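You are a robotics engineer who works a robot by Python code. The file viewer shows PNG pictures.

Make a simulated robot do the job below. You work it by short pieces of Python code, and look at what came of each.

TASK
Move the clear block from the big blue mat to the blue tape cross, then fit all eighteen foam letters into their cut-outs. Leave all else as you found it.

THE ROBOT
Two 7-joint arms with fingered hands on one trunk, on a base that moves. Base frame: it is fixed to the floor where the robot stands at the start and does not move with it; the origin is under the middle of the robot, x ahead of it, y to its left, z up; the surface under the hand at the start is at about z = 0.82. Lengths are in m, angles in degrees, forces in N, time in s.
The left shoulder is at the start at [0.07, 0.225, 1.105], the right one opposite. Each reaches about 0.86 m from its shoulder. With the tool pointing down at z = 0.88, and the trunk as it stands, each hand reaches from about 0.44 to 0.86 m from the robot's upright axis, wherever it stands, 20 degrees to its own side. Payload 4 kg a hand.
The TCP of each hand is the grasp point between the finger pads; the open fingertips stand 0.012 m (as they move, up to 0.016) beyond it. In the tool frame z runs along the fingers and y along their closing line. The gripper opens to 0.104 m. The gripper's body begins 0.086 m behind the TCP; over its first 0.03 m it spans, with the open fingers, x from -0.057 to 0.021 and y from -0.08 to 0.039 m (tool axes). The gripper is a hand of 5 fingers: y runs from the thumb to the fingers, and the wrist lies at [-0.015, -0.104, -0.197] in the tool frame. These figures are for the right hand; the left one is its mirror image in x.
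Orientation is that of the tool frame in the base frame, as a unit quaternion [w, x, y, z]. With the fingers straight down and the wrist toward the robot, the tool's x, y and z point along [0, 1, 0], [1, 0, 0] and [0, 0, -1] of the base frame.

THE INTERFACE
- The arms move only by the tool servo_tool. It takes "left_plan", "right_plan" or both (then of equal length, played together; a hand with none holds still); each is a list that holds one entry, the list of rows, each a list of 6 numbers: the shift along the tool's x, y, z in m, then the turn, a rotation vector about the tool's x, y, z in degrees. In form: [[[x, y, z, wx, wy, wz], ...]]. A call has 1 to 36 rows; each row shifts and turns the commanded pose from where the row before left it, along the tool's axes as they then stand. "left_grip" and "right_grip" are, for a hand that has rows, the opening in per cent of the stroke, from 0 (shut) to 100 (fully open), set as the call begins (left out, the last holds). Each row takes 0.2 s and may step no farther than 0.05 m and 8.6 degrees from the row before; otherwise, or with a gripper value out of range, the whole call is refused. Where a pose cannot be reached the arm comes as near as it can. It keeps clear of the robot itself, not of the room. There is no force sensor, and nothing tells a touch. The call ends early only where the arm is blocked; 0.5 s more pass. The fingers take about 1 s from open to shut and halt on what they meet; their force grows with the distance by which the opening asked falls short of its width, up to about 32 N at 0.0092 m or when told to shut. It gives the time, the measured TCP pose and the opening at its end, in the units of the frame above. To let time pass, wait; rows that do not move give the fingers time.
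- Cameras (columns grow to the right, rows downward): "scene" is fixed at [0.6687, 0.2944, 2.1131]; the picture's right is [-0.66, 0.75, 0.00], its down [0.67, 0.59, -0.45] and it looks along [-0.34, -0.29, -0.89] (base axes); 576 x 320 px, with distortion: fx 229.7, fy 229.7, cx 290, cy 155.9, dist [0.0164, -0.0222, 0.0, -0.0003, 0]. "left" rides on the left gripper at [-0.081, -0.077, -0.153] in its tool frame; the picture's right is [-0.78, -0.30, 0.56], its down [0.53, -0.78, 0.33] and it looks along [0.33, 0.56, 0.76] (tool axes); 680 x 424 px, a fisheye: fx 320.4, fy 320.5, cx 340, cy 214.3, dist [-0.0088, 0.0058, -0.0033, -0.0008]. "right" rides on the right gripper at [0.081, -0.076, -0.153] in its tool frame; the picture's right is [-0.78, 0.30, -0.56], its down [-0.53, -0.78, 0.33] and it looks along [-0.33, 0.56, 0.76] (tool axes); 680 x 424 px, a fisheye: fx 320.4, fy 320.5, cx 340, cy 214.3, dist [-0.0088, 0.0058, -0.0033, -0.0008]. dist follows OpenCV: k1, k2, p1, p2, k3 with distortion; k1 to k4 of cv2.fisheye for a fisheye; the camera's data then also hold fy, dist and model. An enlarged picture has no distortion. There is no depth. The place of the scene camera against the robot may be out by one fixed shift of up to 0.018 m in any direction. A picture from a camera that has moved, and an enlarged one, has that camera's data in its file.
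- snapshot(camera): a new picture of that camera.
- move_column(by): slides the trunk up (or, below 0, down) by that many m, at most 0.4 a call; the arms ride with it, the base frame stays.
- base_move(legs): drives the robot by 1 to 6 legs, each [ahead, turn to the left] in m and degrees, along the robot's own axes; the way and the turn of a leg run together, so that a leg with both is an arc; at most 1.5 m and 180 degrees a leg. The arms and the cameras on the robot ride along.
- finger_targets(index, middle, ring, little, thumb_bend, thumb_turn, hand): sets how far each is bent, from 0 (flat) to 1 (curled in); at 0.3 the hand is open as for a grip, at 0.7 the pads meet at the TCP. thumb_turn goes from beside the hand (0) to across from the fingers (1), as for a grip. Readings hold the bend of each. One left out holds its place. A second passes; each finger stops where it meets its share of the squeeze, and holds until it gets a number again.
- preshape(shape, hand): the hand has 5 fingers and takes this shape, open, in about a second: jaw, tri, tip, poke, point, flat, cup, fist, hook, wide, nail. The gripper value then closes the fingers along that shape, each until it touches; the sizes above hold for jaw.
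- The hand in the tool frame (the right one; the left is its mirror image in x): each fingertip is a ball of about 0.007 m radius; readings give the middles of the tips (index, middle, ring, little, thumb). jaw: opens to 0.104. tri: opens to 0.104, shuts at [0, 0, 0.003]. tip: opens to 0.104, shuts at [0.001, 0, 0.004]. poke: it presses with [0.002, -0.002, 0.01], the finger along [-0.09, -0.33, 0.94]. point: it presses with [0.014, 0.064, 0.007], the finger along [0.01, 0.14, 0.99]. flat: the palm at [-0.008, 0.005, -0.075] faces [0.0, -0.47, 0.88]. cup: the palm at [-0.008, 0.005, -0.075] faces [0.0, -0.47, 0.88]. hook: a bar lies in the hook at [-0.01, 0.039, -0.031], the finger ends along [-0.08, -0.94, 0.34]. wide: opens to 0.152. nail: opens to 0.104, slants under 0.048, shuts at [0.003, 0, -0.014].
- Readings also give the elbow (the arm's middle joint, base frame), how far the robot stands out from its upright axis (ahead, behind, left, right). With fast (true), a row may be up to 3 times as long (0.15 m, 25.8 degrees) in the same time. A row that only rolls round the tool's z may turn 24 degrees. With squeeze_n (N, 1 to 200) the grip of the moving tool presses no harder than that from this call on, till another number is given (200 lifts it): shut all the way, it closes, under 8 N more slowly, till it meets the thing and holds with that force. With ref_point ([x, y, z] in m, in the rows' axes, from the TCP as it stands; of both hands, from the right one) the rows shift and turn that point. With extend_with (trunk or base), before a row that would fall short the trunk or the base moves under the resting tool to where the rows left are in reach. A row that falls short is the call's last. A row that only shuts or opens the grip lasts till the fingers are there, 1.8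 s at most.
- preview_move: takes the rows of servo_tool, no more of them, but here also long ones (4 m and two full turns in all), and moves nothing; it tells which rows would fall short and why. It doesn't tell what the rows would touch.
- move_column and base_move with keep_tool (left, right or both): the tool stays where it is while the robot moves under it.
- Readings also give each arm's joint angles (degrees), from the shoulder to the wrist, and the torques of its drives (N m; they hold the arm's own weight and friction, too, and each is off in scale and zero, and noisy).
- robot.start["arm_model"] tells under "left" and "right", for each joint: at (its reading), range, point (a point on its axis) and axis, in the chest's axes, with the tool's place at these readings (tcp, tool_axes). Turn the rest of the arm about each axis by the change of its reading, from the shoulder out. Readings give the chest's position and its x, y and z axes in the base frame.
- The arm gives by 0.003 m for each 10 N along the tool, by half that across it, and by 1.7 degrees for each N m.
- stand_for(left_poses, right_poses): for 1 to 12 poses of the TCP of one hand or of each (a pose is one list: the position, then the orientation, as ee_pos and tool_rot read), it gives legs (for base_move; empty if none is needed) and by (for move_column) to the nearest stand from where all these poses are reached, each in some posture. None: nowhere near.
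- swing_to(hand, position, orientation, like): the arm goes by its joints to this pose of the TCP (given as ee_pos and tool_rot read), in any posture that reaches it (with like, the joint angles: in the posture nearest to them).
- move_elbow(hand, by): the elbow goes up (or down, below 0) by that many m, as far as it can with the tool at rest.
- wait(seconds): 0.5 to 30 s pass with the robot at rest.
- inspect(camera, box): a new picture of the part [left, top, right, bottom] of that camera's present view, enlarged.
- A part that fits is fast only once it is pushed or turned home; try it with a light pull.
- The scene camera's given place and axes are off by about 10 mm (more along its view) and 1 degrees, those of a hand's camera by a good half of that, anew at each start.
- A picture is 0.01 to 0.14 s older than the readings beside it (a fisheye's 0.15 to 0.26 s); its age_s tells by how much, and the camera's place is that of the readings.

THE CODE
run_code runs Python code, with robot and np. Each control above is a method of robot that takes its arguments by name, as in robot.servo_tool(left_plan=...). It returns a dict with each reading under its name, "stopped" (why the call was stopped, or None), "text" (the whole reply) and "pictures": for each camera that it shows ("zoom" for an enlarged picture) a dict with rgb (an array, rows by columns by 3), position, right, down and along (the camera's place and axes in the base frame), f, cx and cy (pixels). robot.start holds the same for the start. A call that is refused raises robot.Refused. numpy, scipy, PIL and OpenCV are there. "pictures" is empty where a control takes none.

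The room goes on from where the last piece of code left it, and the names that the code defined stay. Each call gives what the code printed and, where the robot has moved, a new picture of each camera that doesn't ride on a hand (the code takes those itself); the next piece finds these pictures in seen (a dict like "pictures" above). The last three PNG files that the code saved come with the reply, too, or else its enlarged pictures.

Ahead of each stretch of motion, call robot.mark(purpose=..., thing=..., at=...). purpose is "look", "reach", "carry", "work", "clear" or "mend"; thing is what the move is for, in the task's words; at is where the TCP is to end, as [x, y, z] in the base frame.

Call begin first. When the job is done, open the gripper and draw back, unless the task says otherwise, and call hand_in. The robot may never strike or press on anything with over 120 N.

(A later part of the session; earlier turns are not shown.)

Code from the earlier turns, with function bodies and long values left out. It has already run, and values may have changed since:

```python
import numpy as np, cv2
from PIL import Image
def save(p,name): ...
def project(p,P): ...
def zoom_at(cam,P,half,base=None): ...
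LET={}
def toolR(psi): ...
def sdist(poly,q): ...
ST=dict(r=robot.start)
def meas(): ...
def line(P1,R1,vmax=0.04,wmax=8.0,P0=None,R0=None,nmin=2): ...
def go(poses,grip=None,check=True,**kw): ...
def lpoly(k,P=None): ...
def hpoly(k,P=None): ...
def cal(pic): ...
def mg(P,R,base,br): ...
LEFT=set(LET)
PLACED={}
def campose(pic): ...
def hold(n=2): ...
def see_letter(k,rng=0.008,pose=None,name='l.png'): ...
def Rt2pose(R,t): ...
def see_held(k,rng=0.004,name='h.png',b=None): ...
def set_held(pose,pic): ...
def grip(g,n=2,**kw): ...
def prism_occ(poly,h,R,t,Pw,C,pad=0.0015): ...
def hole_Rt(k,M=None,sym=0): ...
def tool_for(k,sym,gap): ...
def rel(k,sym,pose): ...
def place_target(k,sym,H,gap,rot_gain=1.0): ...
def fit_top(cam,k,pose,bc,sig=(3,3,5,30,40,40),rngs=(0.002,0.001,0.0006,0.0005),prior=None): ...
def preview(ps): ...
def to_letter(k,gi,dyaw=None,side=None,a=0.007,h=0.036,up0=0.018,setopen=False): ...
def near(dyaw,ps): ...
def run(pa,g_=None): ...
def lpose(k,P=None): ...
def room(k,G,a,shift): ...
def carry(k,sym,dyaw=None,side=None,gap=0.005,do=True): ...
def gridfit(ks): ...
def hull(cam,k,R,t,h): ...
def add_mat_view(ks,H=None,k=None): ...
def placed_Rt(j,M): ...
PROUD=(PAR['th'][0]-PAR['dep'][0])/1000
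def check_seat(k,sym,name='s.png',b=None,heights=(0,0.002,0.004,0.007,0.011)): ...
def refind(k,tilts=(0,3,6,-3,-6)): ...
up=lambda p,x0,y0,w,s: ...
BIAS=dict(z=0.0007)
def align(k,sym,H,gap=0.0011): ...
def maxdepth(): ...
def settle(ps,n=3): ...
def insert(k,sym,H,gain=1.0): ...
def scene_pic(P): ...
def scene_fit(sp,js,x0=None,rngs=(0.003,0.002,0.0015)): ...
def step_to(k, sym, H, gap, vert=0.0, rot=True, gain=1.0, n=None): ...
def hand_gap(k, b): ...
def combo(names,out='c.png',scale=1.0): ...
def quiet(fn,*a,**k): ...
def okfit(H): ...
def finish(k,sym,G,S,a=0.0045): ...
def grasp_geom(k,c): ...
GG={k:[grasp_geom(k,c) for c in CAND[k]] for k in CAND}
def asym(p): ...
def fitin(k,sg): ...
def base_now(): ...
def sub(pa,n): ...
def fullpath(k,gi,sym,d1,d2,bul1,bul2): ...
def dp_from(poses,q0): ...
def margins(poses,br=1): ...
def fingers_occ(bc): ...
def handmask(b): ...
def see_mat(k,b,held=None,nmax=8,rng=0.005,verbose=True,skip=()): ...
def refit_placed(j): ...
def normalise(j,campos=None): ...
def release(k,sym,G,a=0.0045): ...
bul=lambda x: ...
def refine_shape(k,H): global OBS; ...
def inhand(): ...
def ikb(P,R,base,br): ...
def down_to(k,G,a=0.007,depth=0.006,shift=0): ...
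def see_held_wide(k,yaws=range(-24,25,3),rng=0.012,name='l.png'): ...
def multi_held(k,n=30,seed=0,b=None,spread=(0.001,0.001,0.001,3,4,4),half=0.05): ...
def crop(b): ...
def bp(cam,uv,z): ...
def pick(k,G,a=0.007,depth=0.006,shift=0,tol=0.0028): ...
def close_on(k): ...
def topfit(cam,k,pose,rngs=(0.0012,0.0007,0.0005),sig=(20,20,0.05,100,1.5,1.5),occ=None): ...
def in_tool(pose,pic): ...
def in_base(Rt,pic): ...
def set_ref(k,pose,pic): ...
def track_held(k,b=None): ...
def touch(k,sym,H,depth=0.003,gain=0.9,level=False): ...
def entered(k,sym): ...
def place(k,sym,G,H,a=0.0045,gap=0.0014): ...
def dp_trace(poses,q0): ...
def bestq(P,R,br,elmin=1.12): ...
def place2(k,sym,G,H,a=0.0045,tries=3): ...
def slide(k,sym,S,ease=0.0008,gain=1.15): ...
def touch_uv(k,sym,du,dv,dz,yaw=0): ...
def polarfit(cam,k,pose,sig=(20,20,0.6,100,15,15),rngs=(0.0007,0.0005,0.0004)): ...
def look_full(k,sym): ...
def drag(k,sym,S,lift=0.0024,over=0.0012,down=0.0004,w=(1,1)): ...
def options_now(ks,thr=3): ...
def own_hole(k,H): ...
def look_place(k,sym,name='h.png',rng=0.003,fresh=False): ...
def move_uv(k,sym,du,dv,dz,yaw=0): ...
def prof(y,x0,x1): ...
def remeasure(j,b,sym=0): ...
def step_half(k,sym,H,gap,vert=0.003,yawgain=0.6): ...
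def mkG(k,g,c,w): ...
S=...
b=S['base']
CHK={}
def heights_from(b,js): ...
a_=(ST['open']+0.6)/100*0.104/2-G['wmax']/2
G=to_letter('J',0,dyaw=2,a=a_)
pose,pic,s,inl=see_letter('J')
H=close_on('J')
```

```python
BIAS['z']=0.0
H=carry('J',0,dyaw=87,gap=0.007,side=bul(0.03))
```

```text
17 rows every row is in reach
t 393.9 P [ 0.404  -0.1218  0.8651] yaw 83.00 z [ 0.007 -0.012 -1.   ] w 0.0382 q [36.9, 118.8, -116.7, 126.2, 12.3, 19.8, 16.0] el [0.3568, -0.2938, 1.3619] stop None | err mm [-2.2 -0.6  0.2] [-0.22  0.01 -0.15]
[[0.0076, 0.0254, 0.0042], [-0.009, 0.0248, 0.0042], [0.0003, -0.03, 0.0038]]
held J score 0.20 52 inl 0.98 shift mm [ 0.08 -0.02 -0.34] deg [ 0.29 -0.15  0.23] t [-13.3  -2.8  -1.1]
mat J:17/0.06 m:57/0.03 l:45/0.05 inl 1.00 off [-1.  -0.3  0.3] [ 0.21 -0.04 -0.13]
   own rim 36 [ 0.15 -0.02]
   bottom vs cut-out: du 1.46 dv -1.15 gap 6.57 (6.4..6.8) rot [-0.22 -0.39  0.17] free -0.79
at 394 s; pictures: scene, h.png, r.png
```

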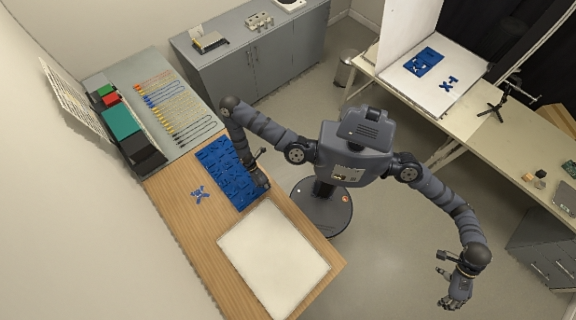

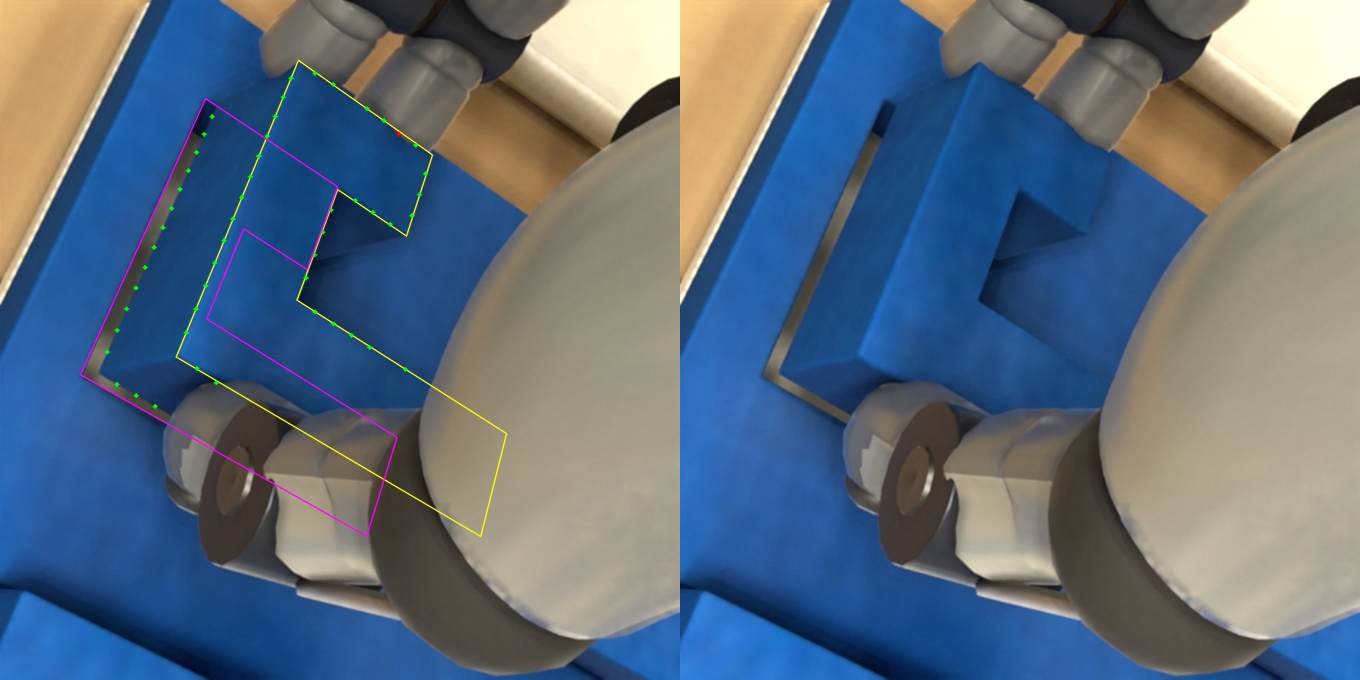

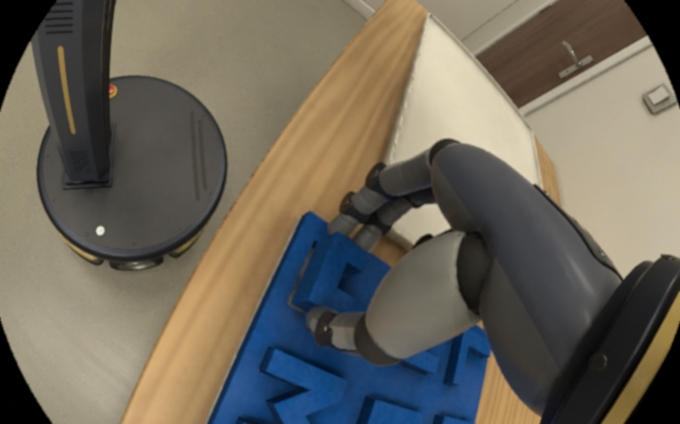

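```python
H['rel']['c']=H['rel']['c']*[0.8,0.8,1]
H=step_half('J',0,H,0.0013)
if H['rel']['free']>0.0002:
    S=touch_uv('J',0,-0.7*H['rel']['c'][0]*1000,-0.7*H['rel']['c'][1]*1000,H['rel']['c'][2]*1000+2.6)
    if S['in']: S=finish('J',0,G,S,a=0.0035)
```

```text
move [ 1.08  1.07 -4.92] [ 0.   0.  -0.1]
t 395.2 P [ 0.4063 -0.1208  0.8619] yaw 82.89 z [ 0.007 -0.012 -1.   ] w 0.0382 q [37.5, 117.9, -117.1, 125.6, 12.6, 19.5, 15.9] el [0.3579, -0.2937, 1.3586] stop None | err mm [-1.  -0.7  1.9] [-0.22  0.01 -0.16]
track J 58 inl 0.97 med 0.030 (ref 0.025) slip mm [-0.01  0.    0.  ] deg [0. 0. 0.] t [-13.3  -2.8  -1.1]
   full 110 lower 31 inl 0.98 vs track [ 0.01 -0.01 -0.02] [-0.08 -0.06 -0.01]
mat J:17/0.09 m:56/0.03 l:42/0.04 inl 1.00 off [-0.7 -2.  -1. ] [ 0.22 -0.05  0.  ]
   own rim 37 [0.14 0.05]
   bottom vs cut-out: du -0.11 dv 0.71 gap 2.38 (2.2..2.7) rot [-0.28 -0.45  0.03] free -0.01
at 395 s; pictures: scene, h.png
```

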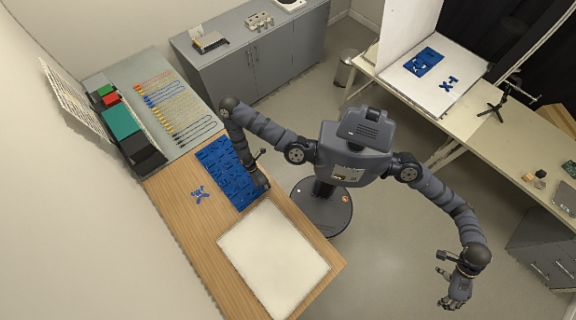

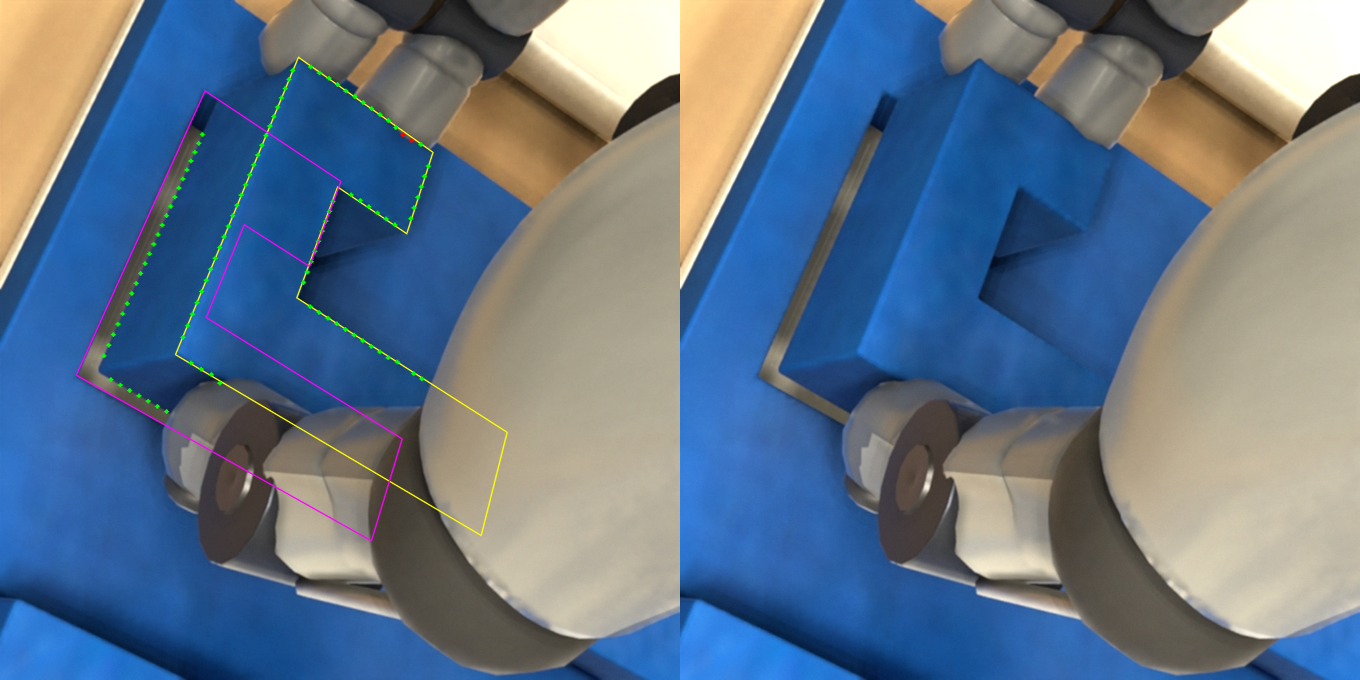

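```python
H=move_uv('J',0,0.1,-0.8,1.6)
if H['rel']['free']>0.0:
    S=touch_uv('J',0,-0.8*H['rel']['c'][0]*1000,-0.8*H['rel']['c'][1]*1000,H['rel']['c'][2]*1000+2.6)
    if S['in']: S=finish('J',0,G,S,a=0.0035)
```

```text
t 396.3 P [ 0.4058 -0.1218  0.8598] yaw 83.00 z [ 0.007 -0.012 -1.   ] w 0.0382 q [37.9, 117.7, -117.4, 125.6, 12.8, 19.2, 15.6] el [0.3599, -0.2941, 1.3582] stop None | err mm [-0.7 -1.7  1.4] [-0.22  0.01 -0.05]
track J 60 inl 0.97 med 0.032 (ref 0.025) slip mm [-0.01 -0.   -0.  ] deg [0.   0.01 0.02] t [-13.3  -2.8  -1.1]
   full 110 lower 31 inl 0.98 vs track [ 0.01 -0.   -0.01] [-0.07 -0.06  0.01]
mat J:17/0.10 m:55/0.04 l:43/0.04 inl 1.00 off [-1.4 -1.1 -1.2] [ 0.3  -0.04 -0.  ]
   own rim 37 [0.14 0.04]
   bottom vs cut-out: du -0.81 dv 0.06 gap 1.34 (1.2..1.6) rot [-0.3  -0.43  0.03] free -0.27
at 396 s; pictures: scene, h.png
```

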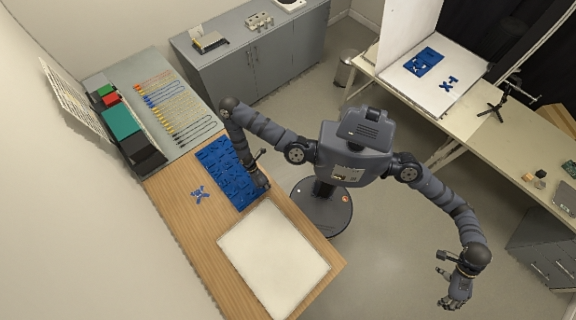

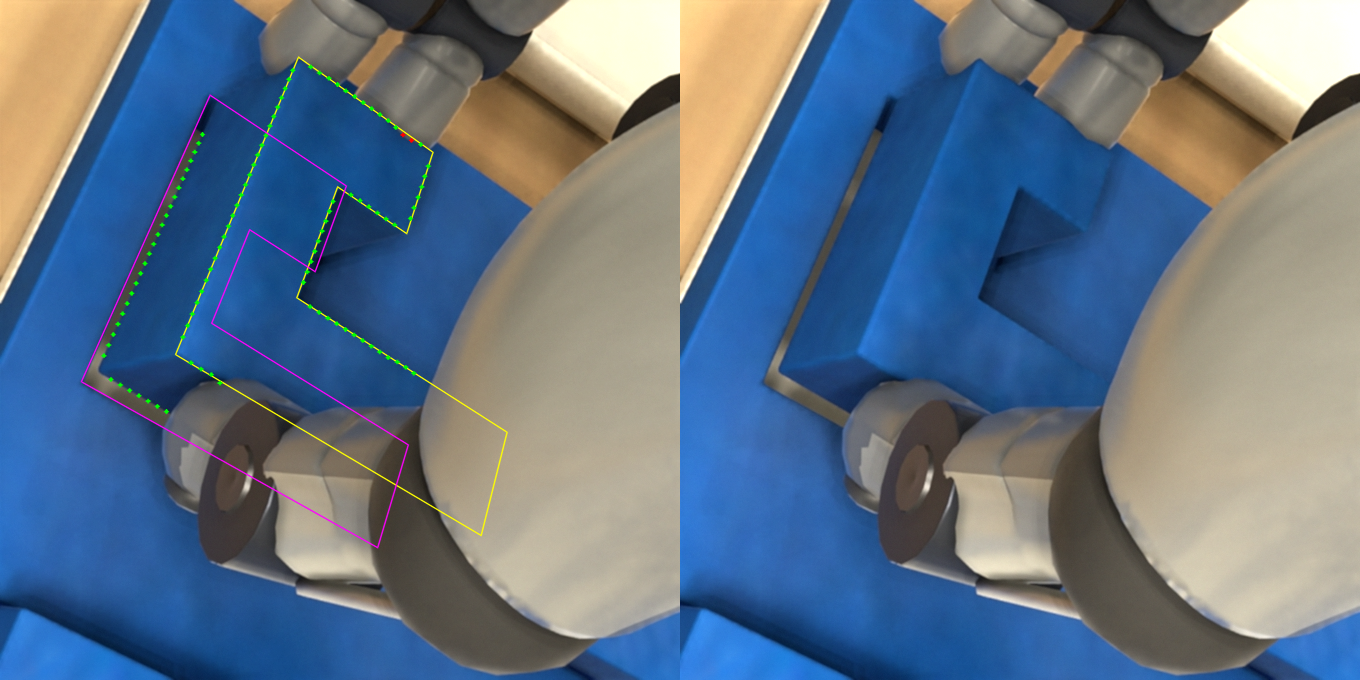

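```python
S=touch_uv('J',0,0.8,0.0,4.0)
if S['in']: S=finish('J',0,G,S,a=0.0035)
```

```text
t 397.8 P [ 0.4046 -0.1215  0.8594] yaw 82.89 z [ 0.007 -0.01  -1.   ] w 0.0383 q [38.5, 117.4, -118.2, 125.2, 13.0, 19.4, 15.2] el [0.3585, -0.2966, 1.3552] stop None | err mm [-1.8 -0.6  5. ] [-0.11  0.01 -0.16]
mat m:55/0.02 l:40/0.06 inl 1.00 off [-0.7 -1.9 -0.9] [ 0.27  0.03 -0.03]
   seat J du 0.20 dv -0.79 proud 11.22 (11.1..11.3) rot [-0.05 -0.2  -0.05] 58 inl 0.98
track J 60 inl 1.00 med 0.087 (ref 0.025) slip mm [-0.2   0.19 -0.01] deg [-0.    0.01  0.33] t [-13.5  -2.6  -1.1]
   hand gap -1.33 slip 0.27 turn 0.31 NOT IN
at 398 s; pictures: scene, s0.png
```

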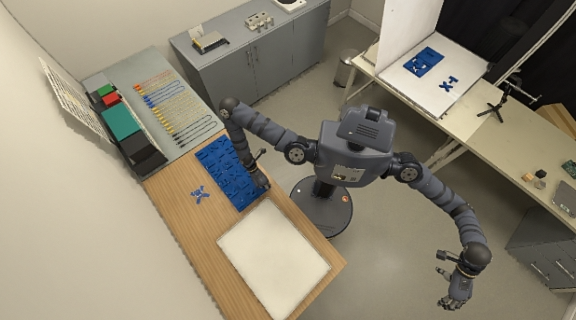

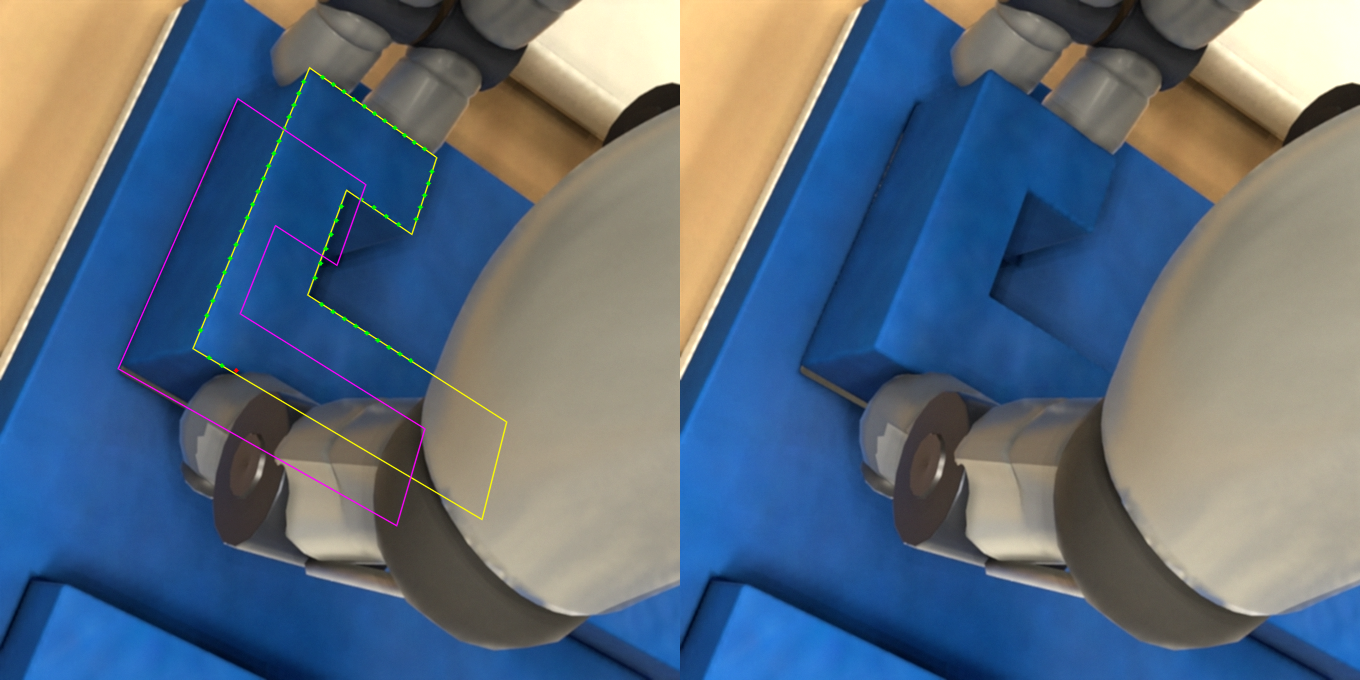

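```python
S=drag('J',0,S,lift=0.0021,over=0.0008,w=(0.3,1))
if S['in']: S=finish('J',0,G,S,a=0.0035)
```

```text
drag [ 0.27 -0.81] [ 0.81 -0.03  0.  ]
t 399.9 P [ 0.4064 -0.1213  0.8546] yaw 82.89 z [ 0.005 -0.012 -1.   ] w 0.0367 q [38.8, 116.9, -118.4, 124.7, 13.2, 19.2, 15.2] el [0.3608, -0.2928, 1.3493] stop None | err mm [-0.8 -0.4  0.6] [-0.22  0.13 -0.16]
mat m:56/0.02 l:35/0.04 inl 1.00 off [-0.4 -0.3  0.3] [ 0.28  0.01 -0.14]
   seat J du 0.74 dv 0.22 proud 8.77 (8.1..9.5) rot [-0.08 -1.7   0.51] 57 inl 0.96
track J 59 inl 0.98 med 0.039 (ref 0.025) slip mm [ 0.48  0.21 -0.01] deg [-0.02 -0.01 -0.92] t [-12.8  -2.6  -1.1]
   hand gap -4.36 slip 0.68 turn 1.25 in
t 400.6 P [ 0.405  -0.1209  0.852 ] yaw 82.89 z [ 0.007 -0.012 -1.   ] w 0.0366 q [39.5, 116.4, -119.1, 124.4, 13.4, 19.0, 14.8] el [0.3612, -0.2966, 1.3513] stop None | err mm [-2.2  0.   1.3] [-0.22  0.01 -0.16]
t 402.4 P [ 0.4051 -0.1209  0.852 ] yaw 82.89 z [ 0.007 -0.012 -1.   ] w 0.0545 q [39.4, 116.4, -119.1, 124.4, 13.4, 19.0, 14.8] el [0.3612, -0.2966, 1.3513] stop None | err mm [-2.1  0.   1.3] [-0.22  0.01 -0.16]
tips [[0.0083, 0.034, 0.0039], [-0.008, 0.035, 0.0044], [0.0, -0.0354, 0.0036]]
mat m:51/0.02 l:33/0.03 inl 1.00 off [-1.7 -1.1 -0.5] [0.25 0.03 0.02]
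   seat J du -0.09 dv 0.09 proud 0.23 (-0.2..0.7) rot [ 0.16 -0.95  0.08] 70 inl 0.97
   SEATED
at 402 s; pictures: scene, s0.png, s.png
```

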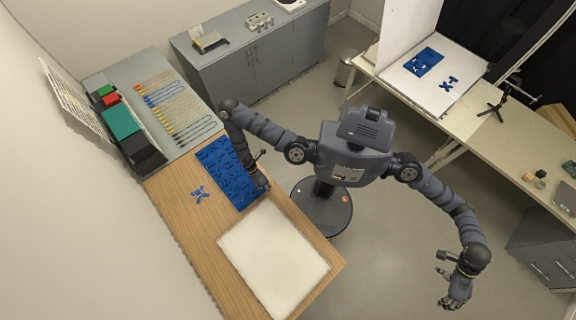

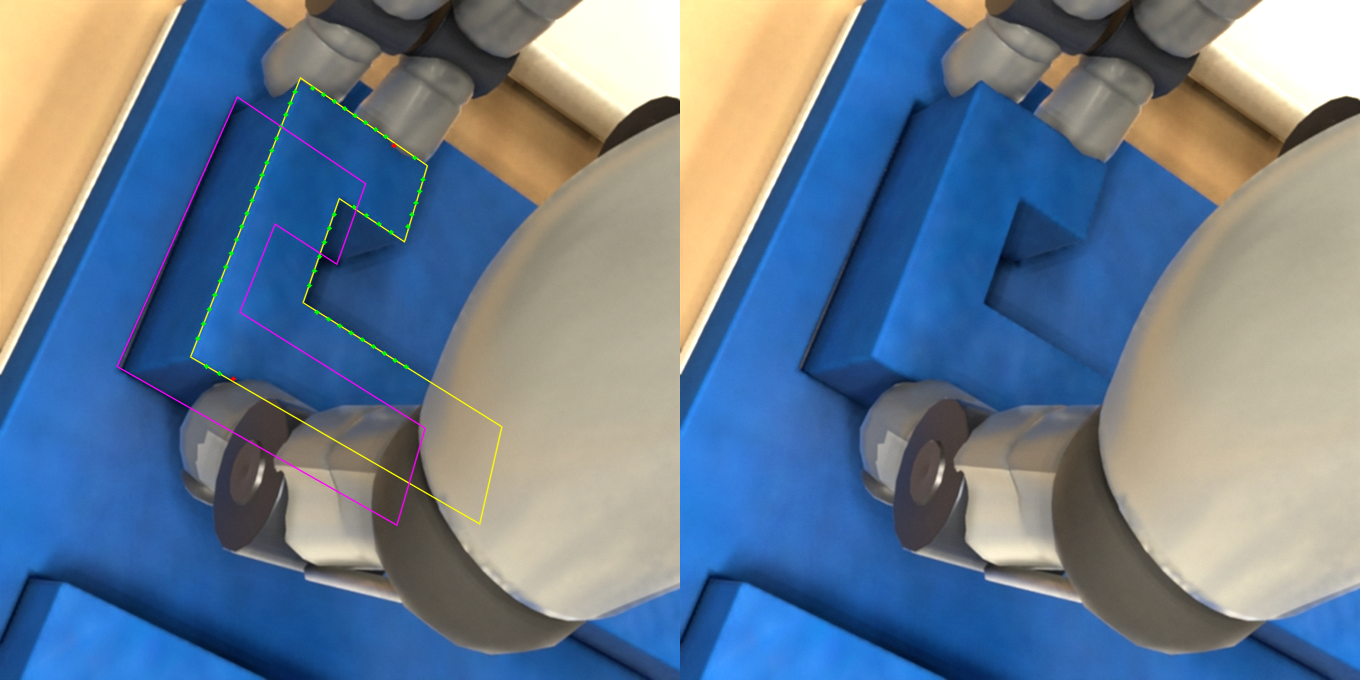

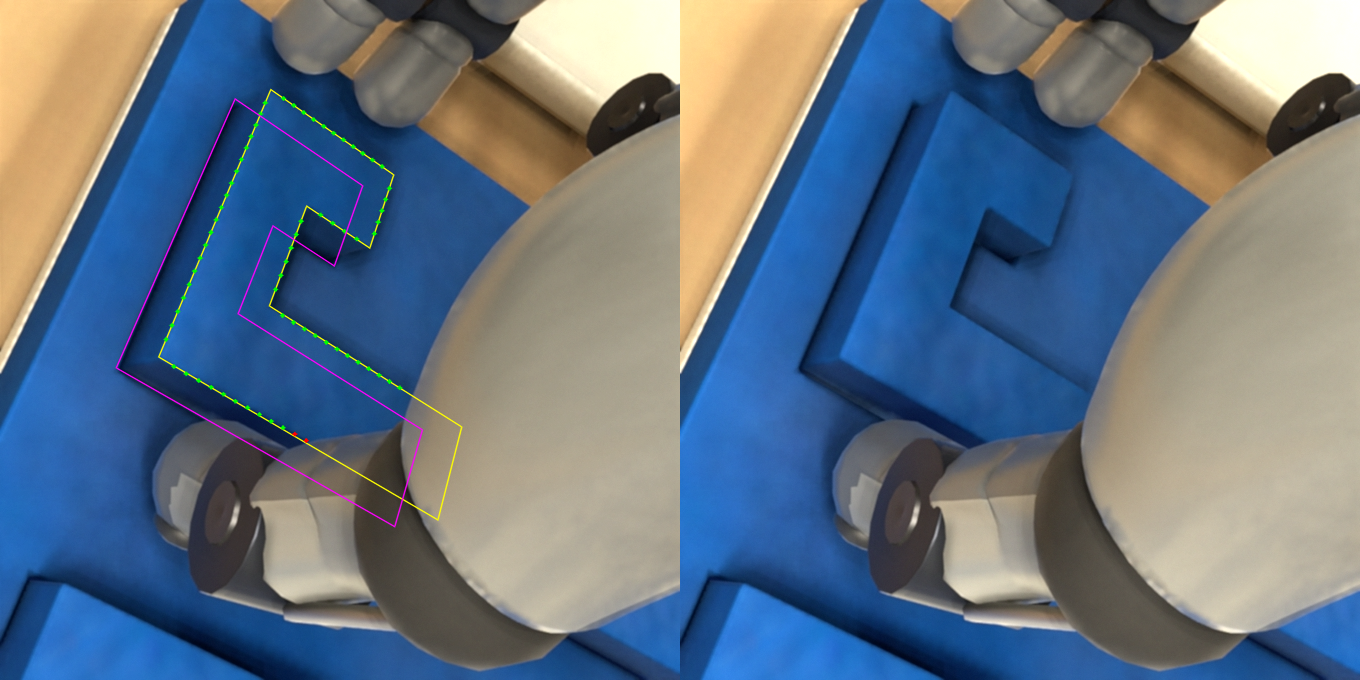

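```python
b=S['base']; bc=cal(b); Pc_,Rc_=campose(b); HM=handmask(b)
pts={j:hole_Rt(j)[1]+[0,0,0.01] for j in LET}; pts['block']=np.array([0.687,-0.355,0.84])
names=list(pts); PP=np.array([pts[j] for j in names]); res=[]
off=np.array([[0.03,0.03,0],[0.03,-0.03,0],[-0.03,0.03,0],[-0.03,-0.03,0]])
for yaw in (38,60,83,105,128,150,172):
    Rt=toolR(np.radians(yaw))
    for x in np.arange(0.40,0.70,0.04):
        for y in np.arange(-0.50,0.0,0.04):
            for z in (1.0,1.06,1.12):
                Q_=(PP[:,None]+off[None]).reshape(-1,3); Q_=(Q_-[x,y,z])@Rt@Rc_.T+Pc_; uv=project(bc,Q_)
                ok=(uv[:,0]>8)&(uv[:,0]<600)&(uv[:,1]>4)&(uv[:,1]<420)&(np.hypot(uv[:,0]-340,uv[:,1]-214)<335)&(np.min([sdist(p,uv) for p in HM],0)>4)
                ok=ok.reshape(-1,4).all(1); res.append((ok.sum()-0.004*abs(yaw-83)-2*np.hypot(x-0.405,y+0.12)-3*(z-1),ok.sum(),yaw,round(x,2),round(y,2),z,[n for n,o in zip(names,ok) if not o]))
res.sort(key=lambda r:-r[0])
for r in res[:8]: print(r[1:],round(mg(list(r[3:6]),toolR(np.radians(r[2])),base_now(),1)))
```

```text
(np.int64(19), 83, np.float64(0.56), np.float64(-0.46), 1.06, []) -1
(np.int64(19), 105, np.float64(0.64), np.float64(-0.46), 1.06, []) -99
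(np.int64(19), 83, np.float64(0.56), np.float64(-0.46), 1.12, []) -99
(np.int64(19), 105, np.float64(0.6), np.float64(-0.5), 1.06, []) -99
(np.int64(19), 83, np.float64(0.6), np.float64(-0.46), 1.12, []) -99
(np.int64(19), 38, np.float64(0.52), np.float64(-0.5), 1.06, []) 27
(np.int64(19), 83, np.float64(0.52), np.float64(-0.5), 1.12, []) -99
(np.int64(19), 105, np.float64(0.64), np.float64(-0.5), 1.06, []) -99
at 402 s; pictures: none, as the robot has not moved
```

```python
P0_=ST['P'].copy(); Rt=toolR(np.radians(83)); P1=P0_+[0,0,0.035]; P2=np.array([0.47,-0.06,1.02])
pa=line(P1,ST['R'],vmax=0.018); pb=[(P1+(P2-P1)*[s**1.5,s**1.5,s],Rt) for s in (0.17,0.38,0.6,0.8,0.94,1.0)]
t=preview(pa+pb); print(t, mg(P2,Rt,base_now(),1))
if 'every row' in t:
    robot.mark(purpose='clear',thing='foam letter J',at=list(P2))
    go(pa); go(settle(pb),grip=100); ST['open']=100
    b=robot.snapshot(camera='right')['pictures']['right']; save(b,'r.png')
    z=robot.inspect(camera='scene',box=[180,125,285,225])['pictures']['zoom']; Image.fromarray(z['rgb']).resize((int(z['rgb'].shape[1]*2.5),int(z['rgb'].shape[0]*2.5)),Image.LANCZOS).save('z.png')
```

```text
every row is in reach 4.780904118718411
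t 403.3 P [ 0.4065 -0.1217  0.8861] yaw 82.89 z [ 0.007 -0.016 -1.   ] w 0.0545 q [32.4, 122.2, -111.5, 128.6, 11.4, 21.3, 18.4] el [0.3537, -0.2872, 1.3872] stop None | err mm [-0.7 -0.8  0.4] [-0.45  0.03 -0.17]
t 405.1 P [ 0.4694 -0.06    1.0221] yaw 83.00 z [-0.004 -0.002 -1.   ] w 0.0967 q [13.4, 143.3, -74.6, 139.4, 14.6, 31.3, 41.7] el [0.3472, -0.2011, 1.5008] stop None | err mm [-0.6  0.   2.1] [-0.1   0.24  0.  ]
at 406 s; pictures: scene, r.png, z.png
```

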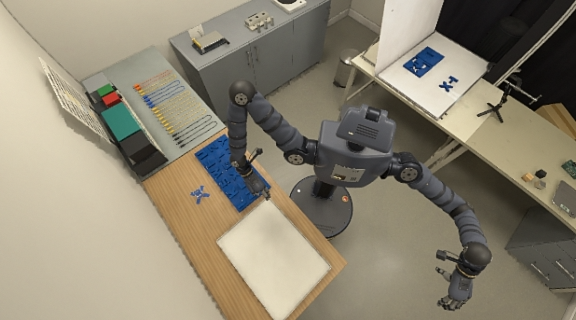

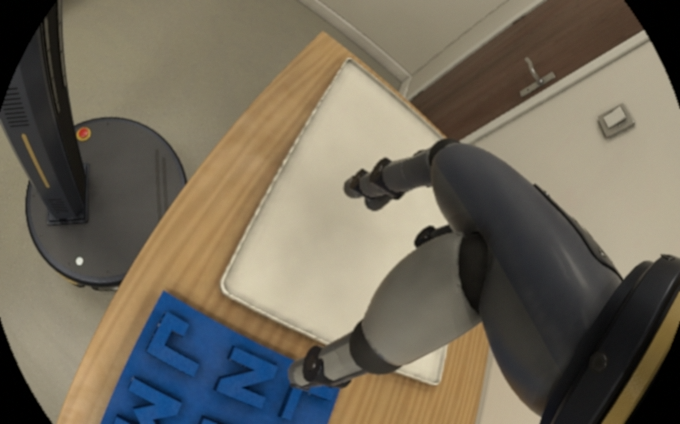

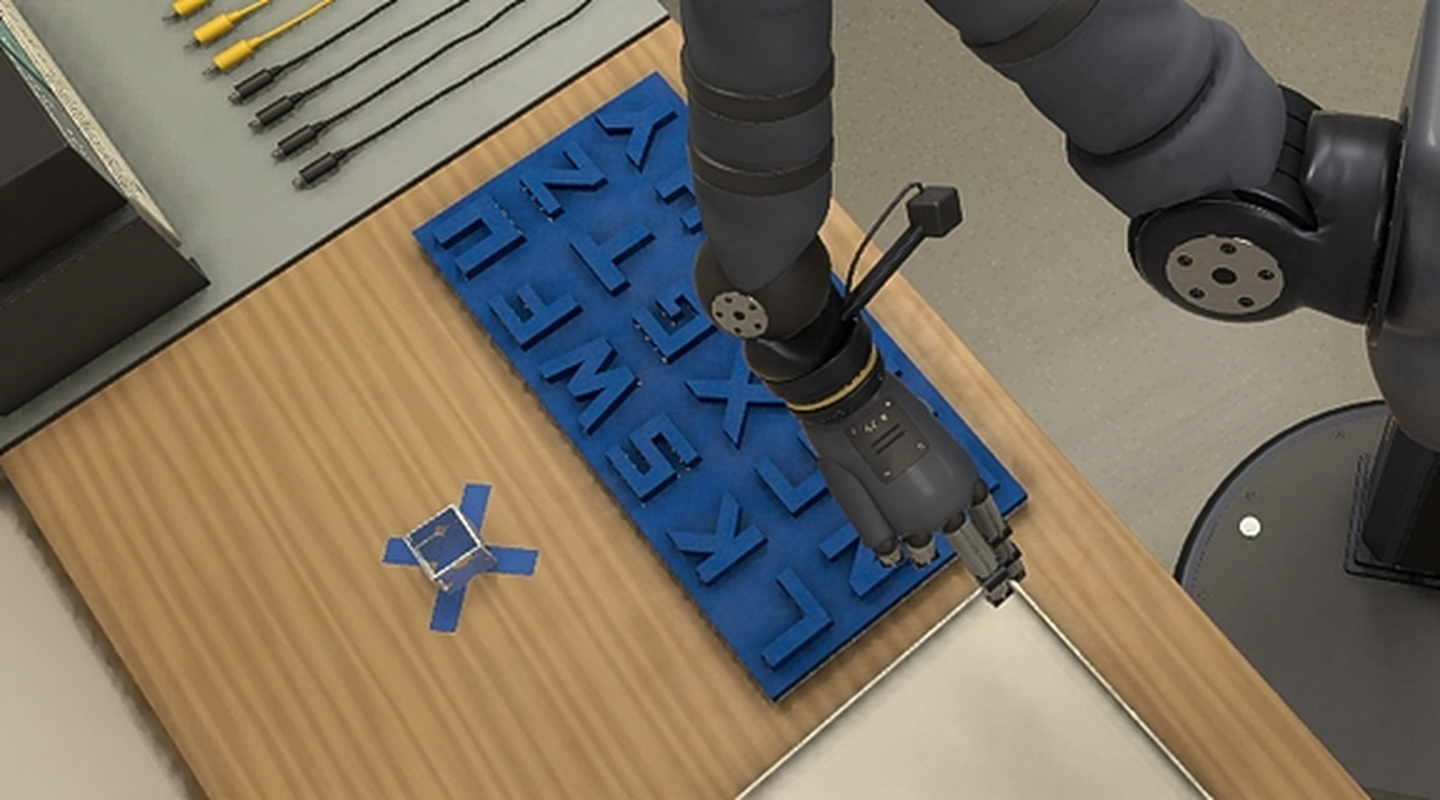

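```python
b=robot.snapshot(camera='right')['pictures']['right']
items,inl,n=see_mat('J',b)
for j in 'JNM':
    try: remeasure(j,b)
    except Exception as e: print(j,e)
pz=zoom_at('right',(hole_Rt('J')[1]+hole_Rt('N')[1])/2+[0,-0.02,0],0.10,b); Image.fromarray(np.clip(pz['rgb']*1.4,0,255).astype(np.uint8)).save('z.png')
s0=robot.start['pictures']['scene']['rgb']; s1=robot.snapshot(camera='scene')['pictures']['scene']['rgb']
Image.fromarray(cv2.resize(np.vstack([s0,s1]),None,fx=2,fy=2,interpolation=cv2.INTER_CUBIC)).save('cmp.png')
print(LEFT,sorted(PLACED))
```

```text
mat j:32/0.09 n:64/0.11 m:74/0.07 l:15/0.05 inl 0.99 off [-0.4 -0.1  0.5] [ 0.24  0.16 -0.02]
J du -0.14 dv 0.13 proud 1.63 [-0.13  0.03  0.56] 50 inl 1.00 was [-0.11  0.11 10.04] 0.08
N du -0.01 dv 0.17 proud 1.44 [  -1.41   -0.18 -179.14] 98 inl 1.00 was [-0.08  0.67 10.04] -179.62
M du 0.17 dv -0.08 proud -0.13 [ 0.21 -0.19 -0.33] 117 inl 1.00 was [ 0.07 -0.09 10.1 ] -0.24
set() ['C', 'E', 'F', 'G', 'H', 'J', 'K', 'L', 'M', 'N', 'S', 'T', 'U', 'V', 'W', 'X', 'Y', 'Z']
at 409 s; pictures: z.png, cmp.png
```

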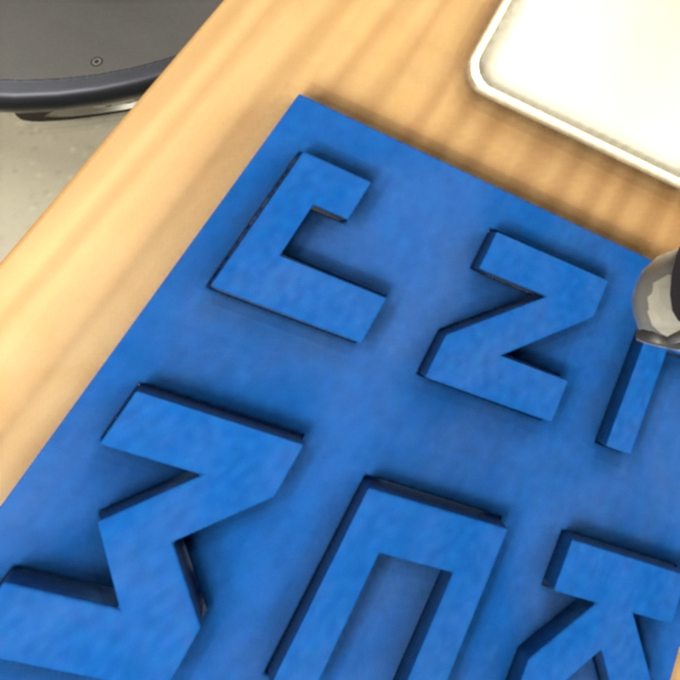

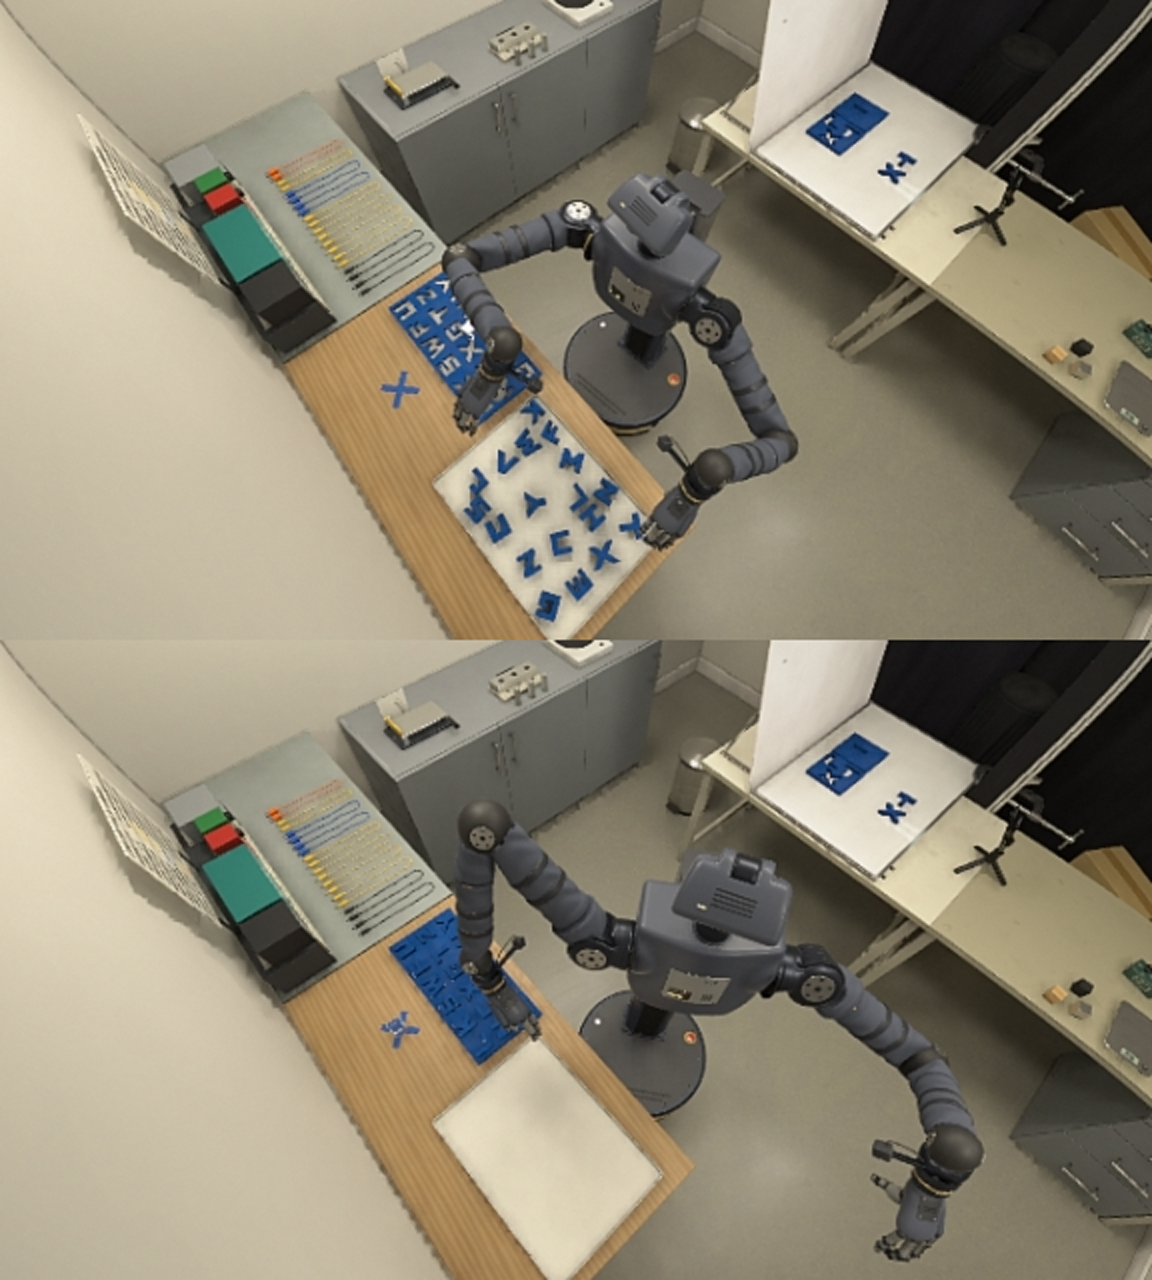

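Request:
hand_in()

```text
Handed in.
```

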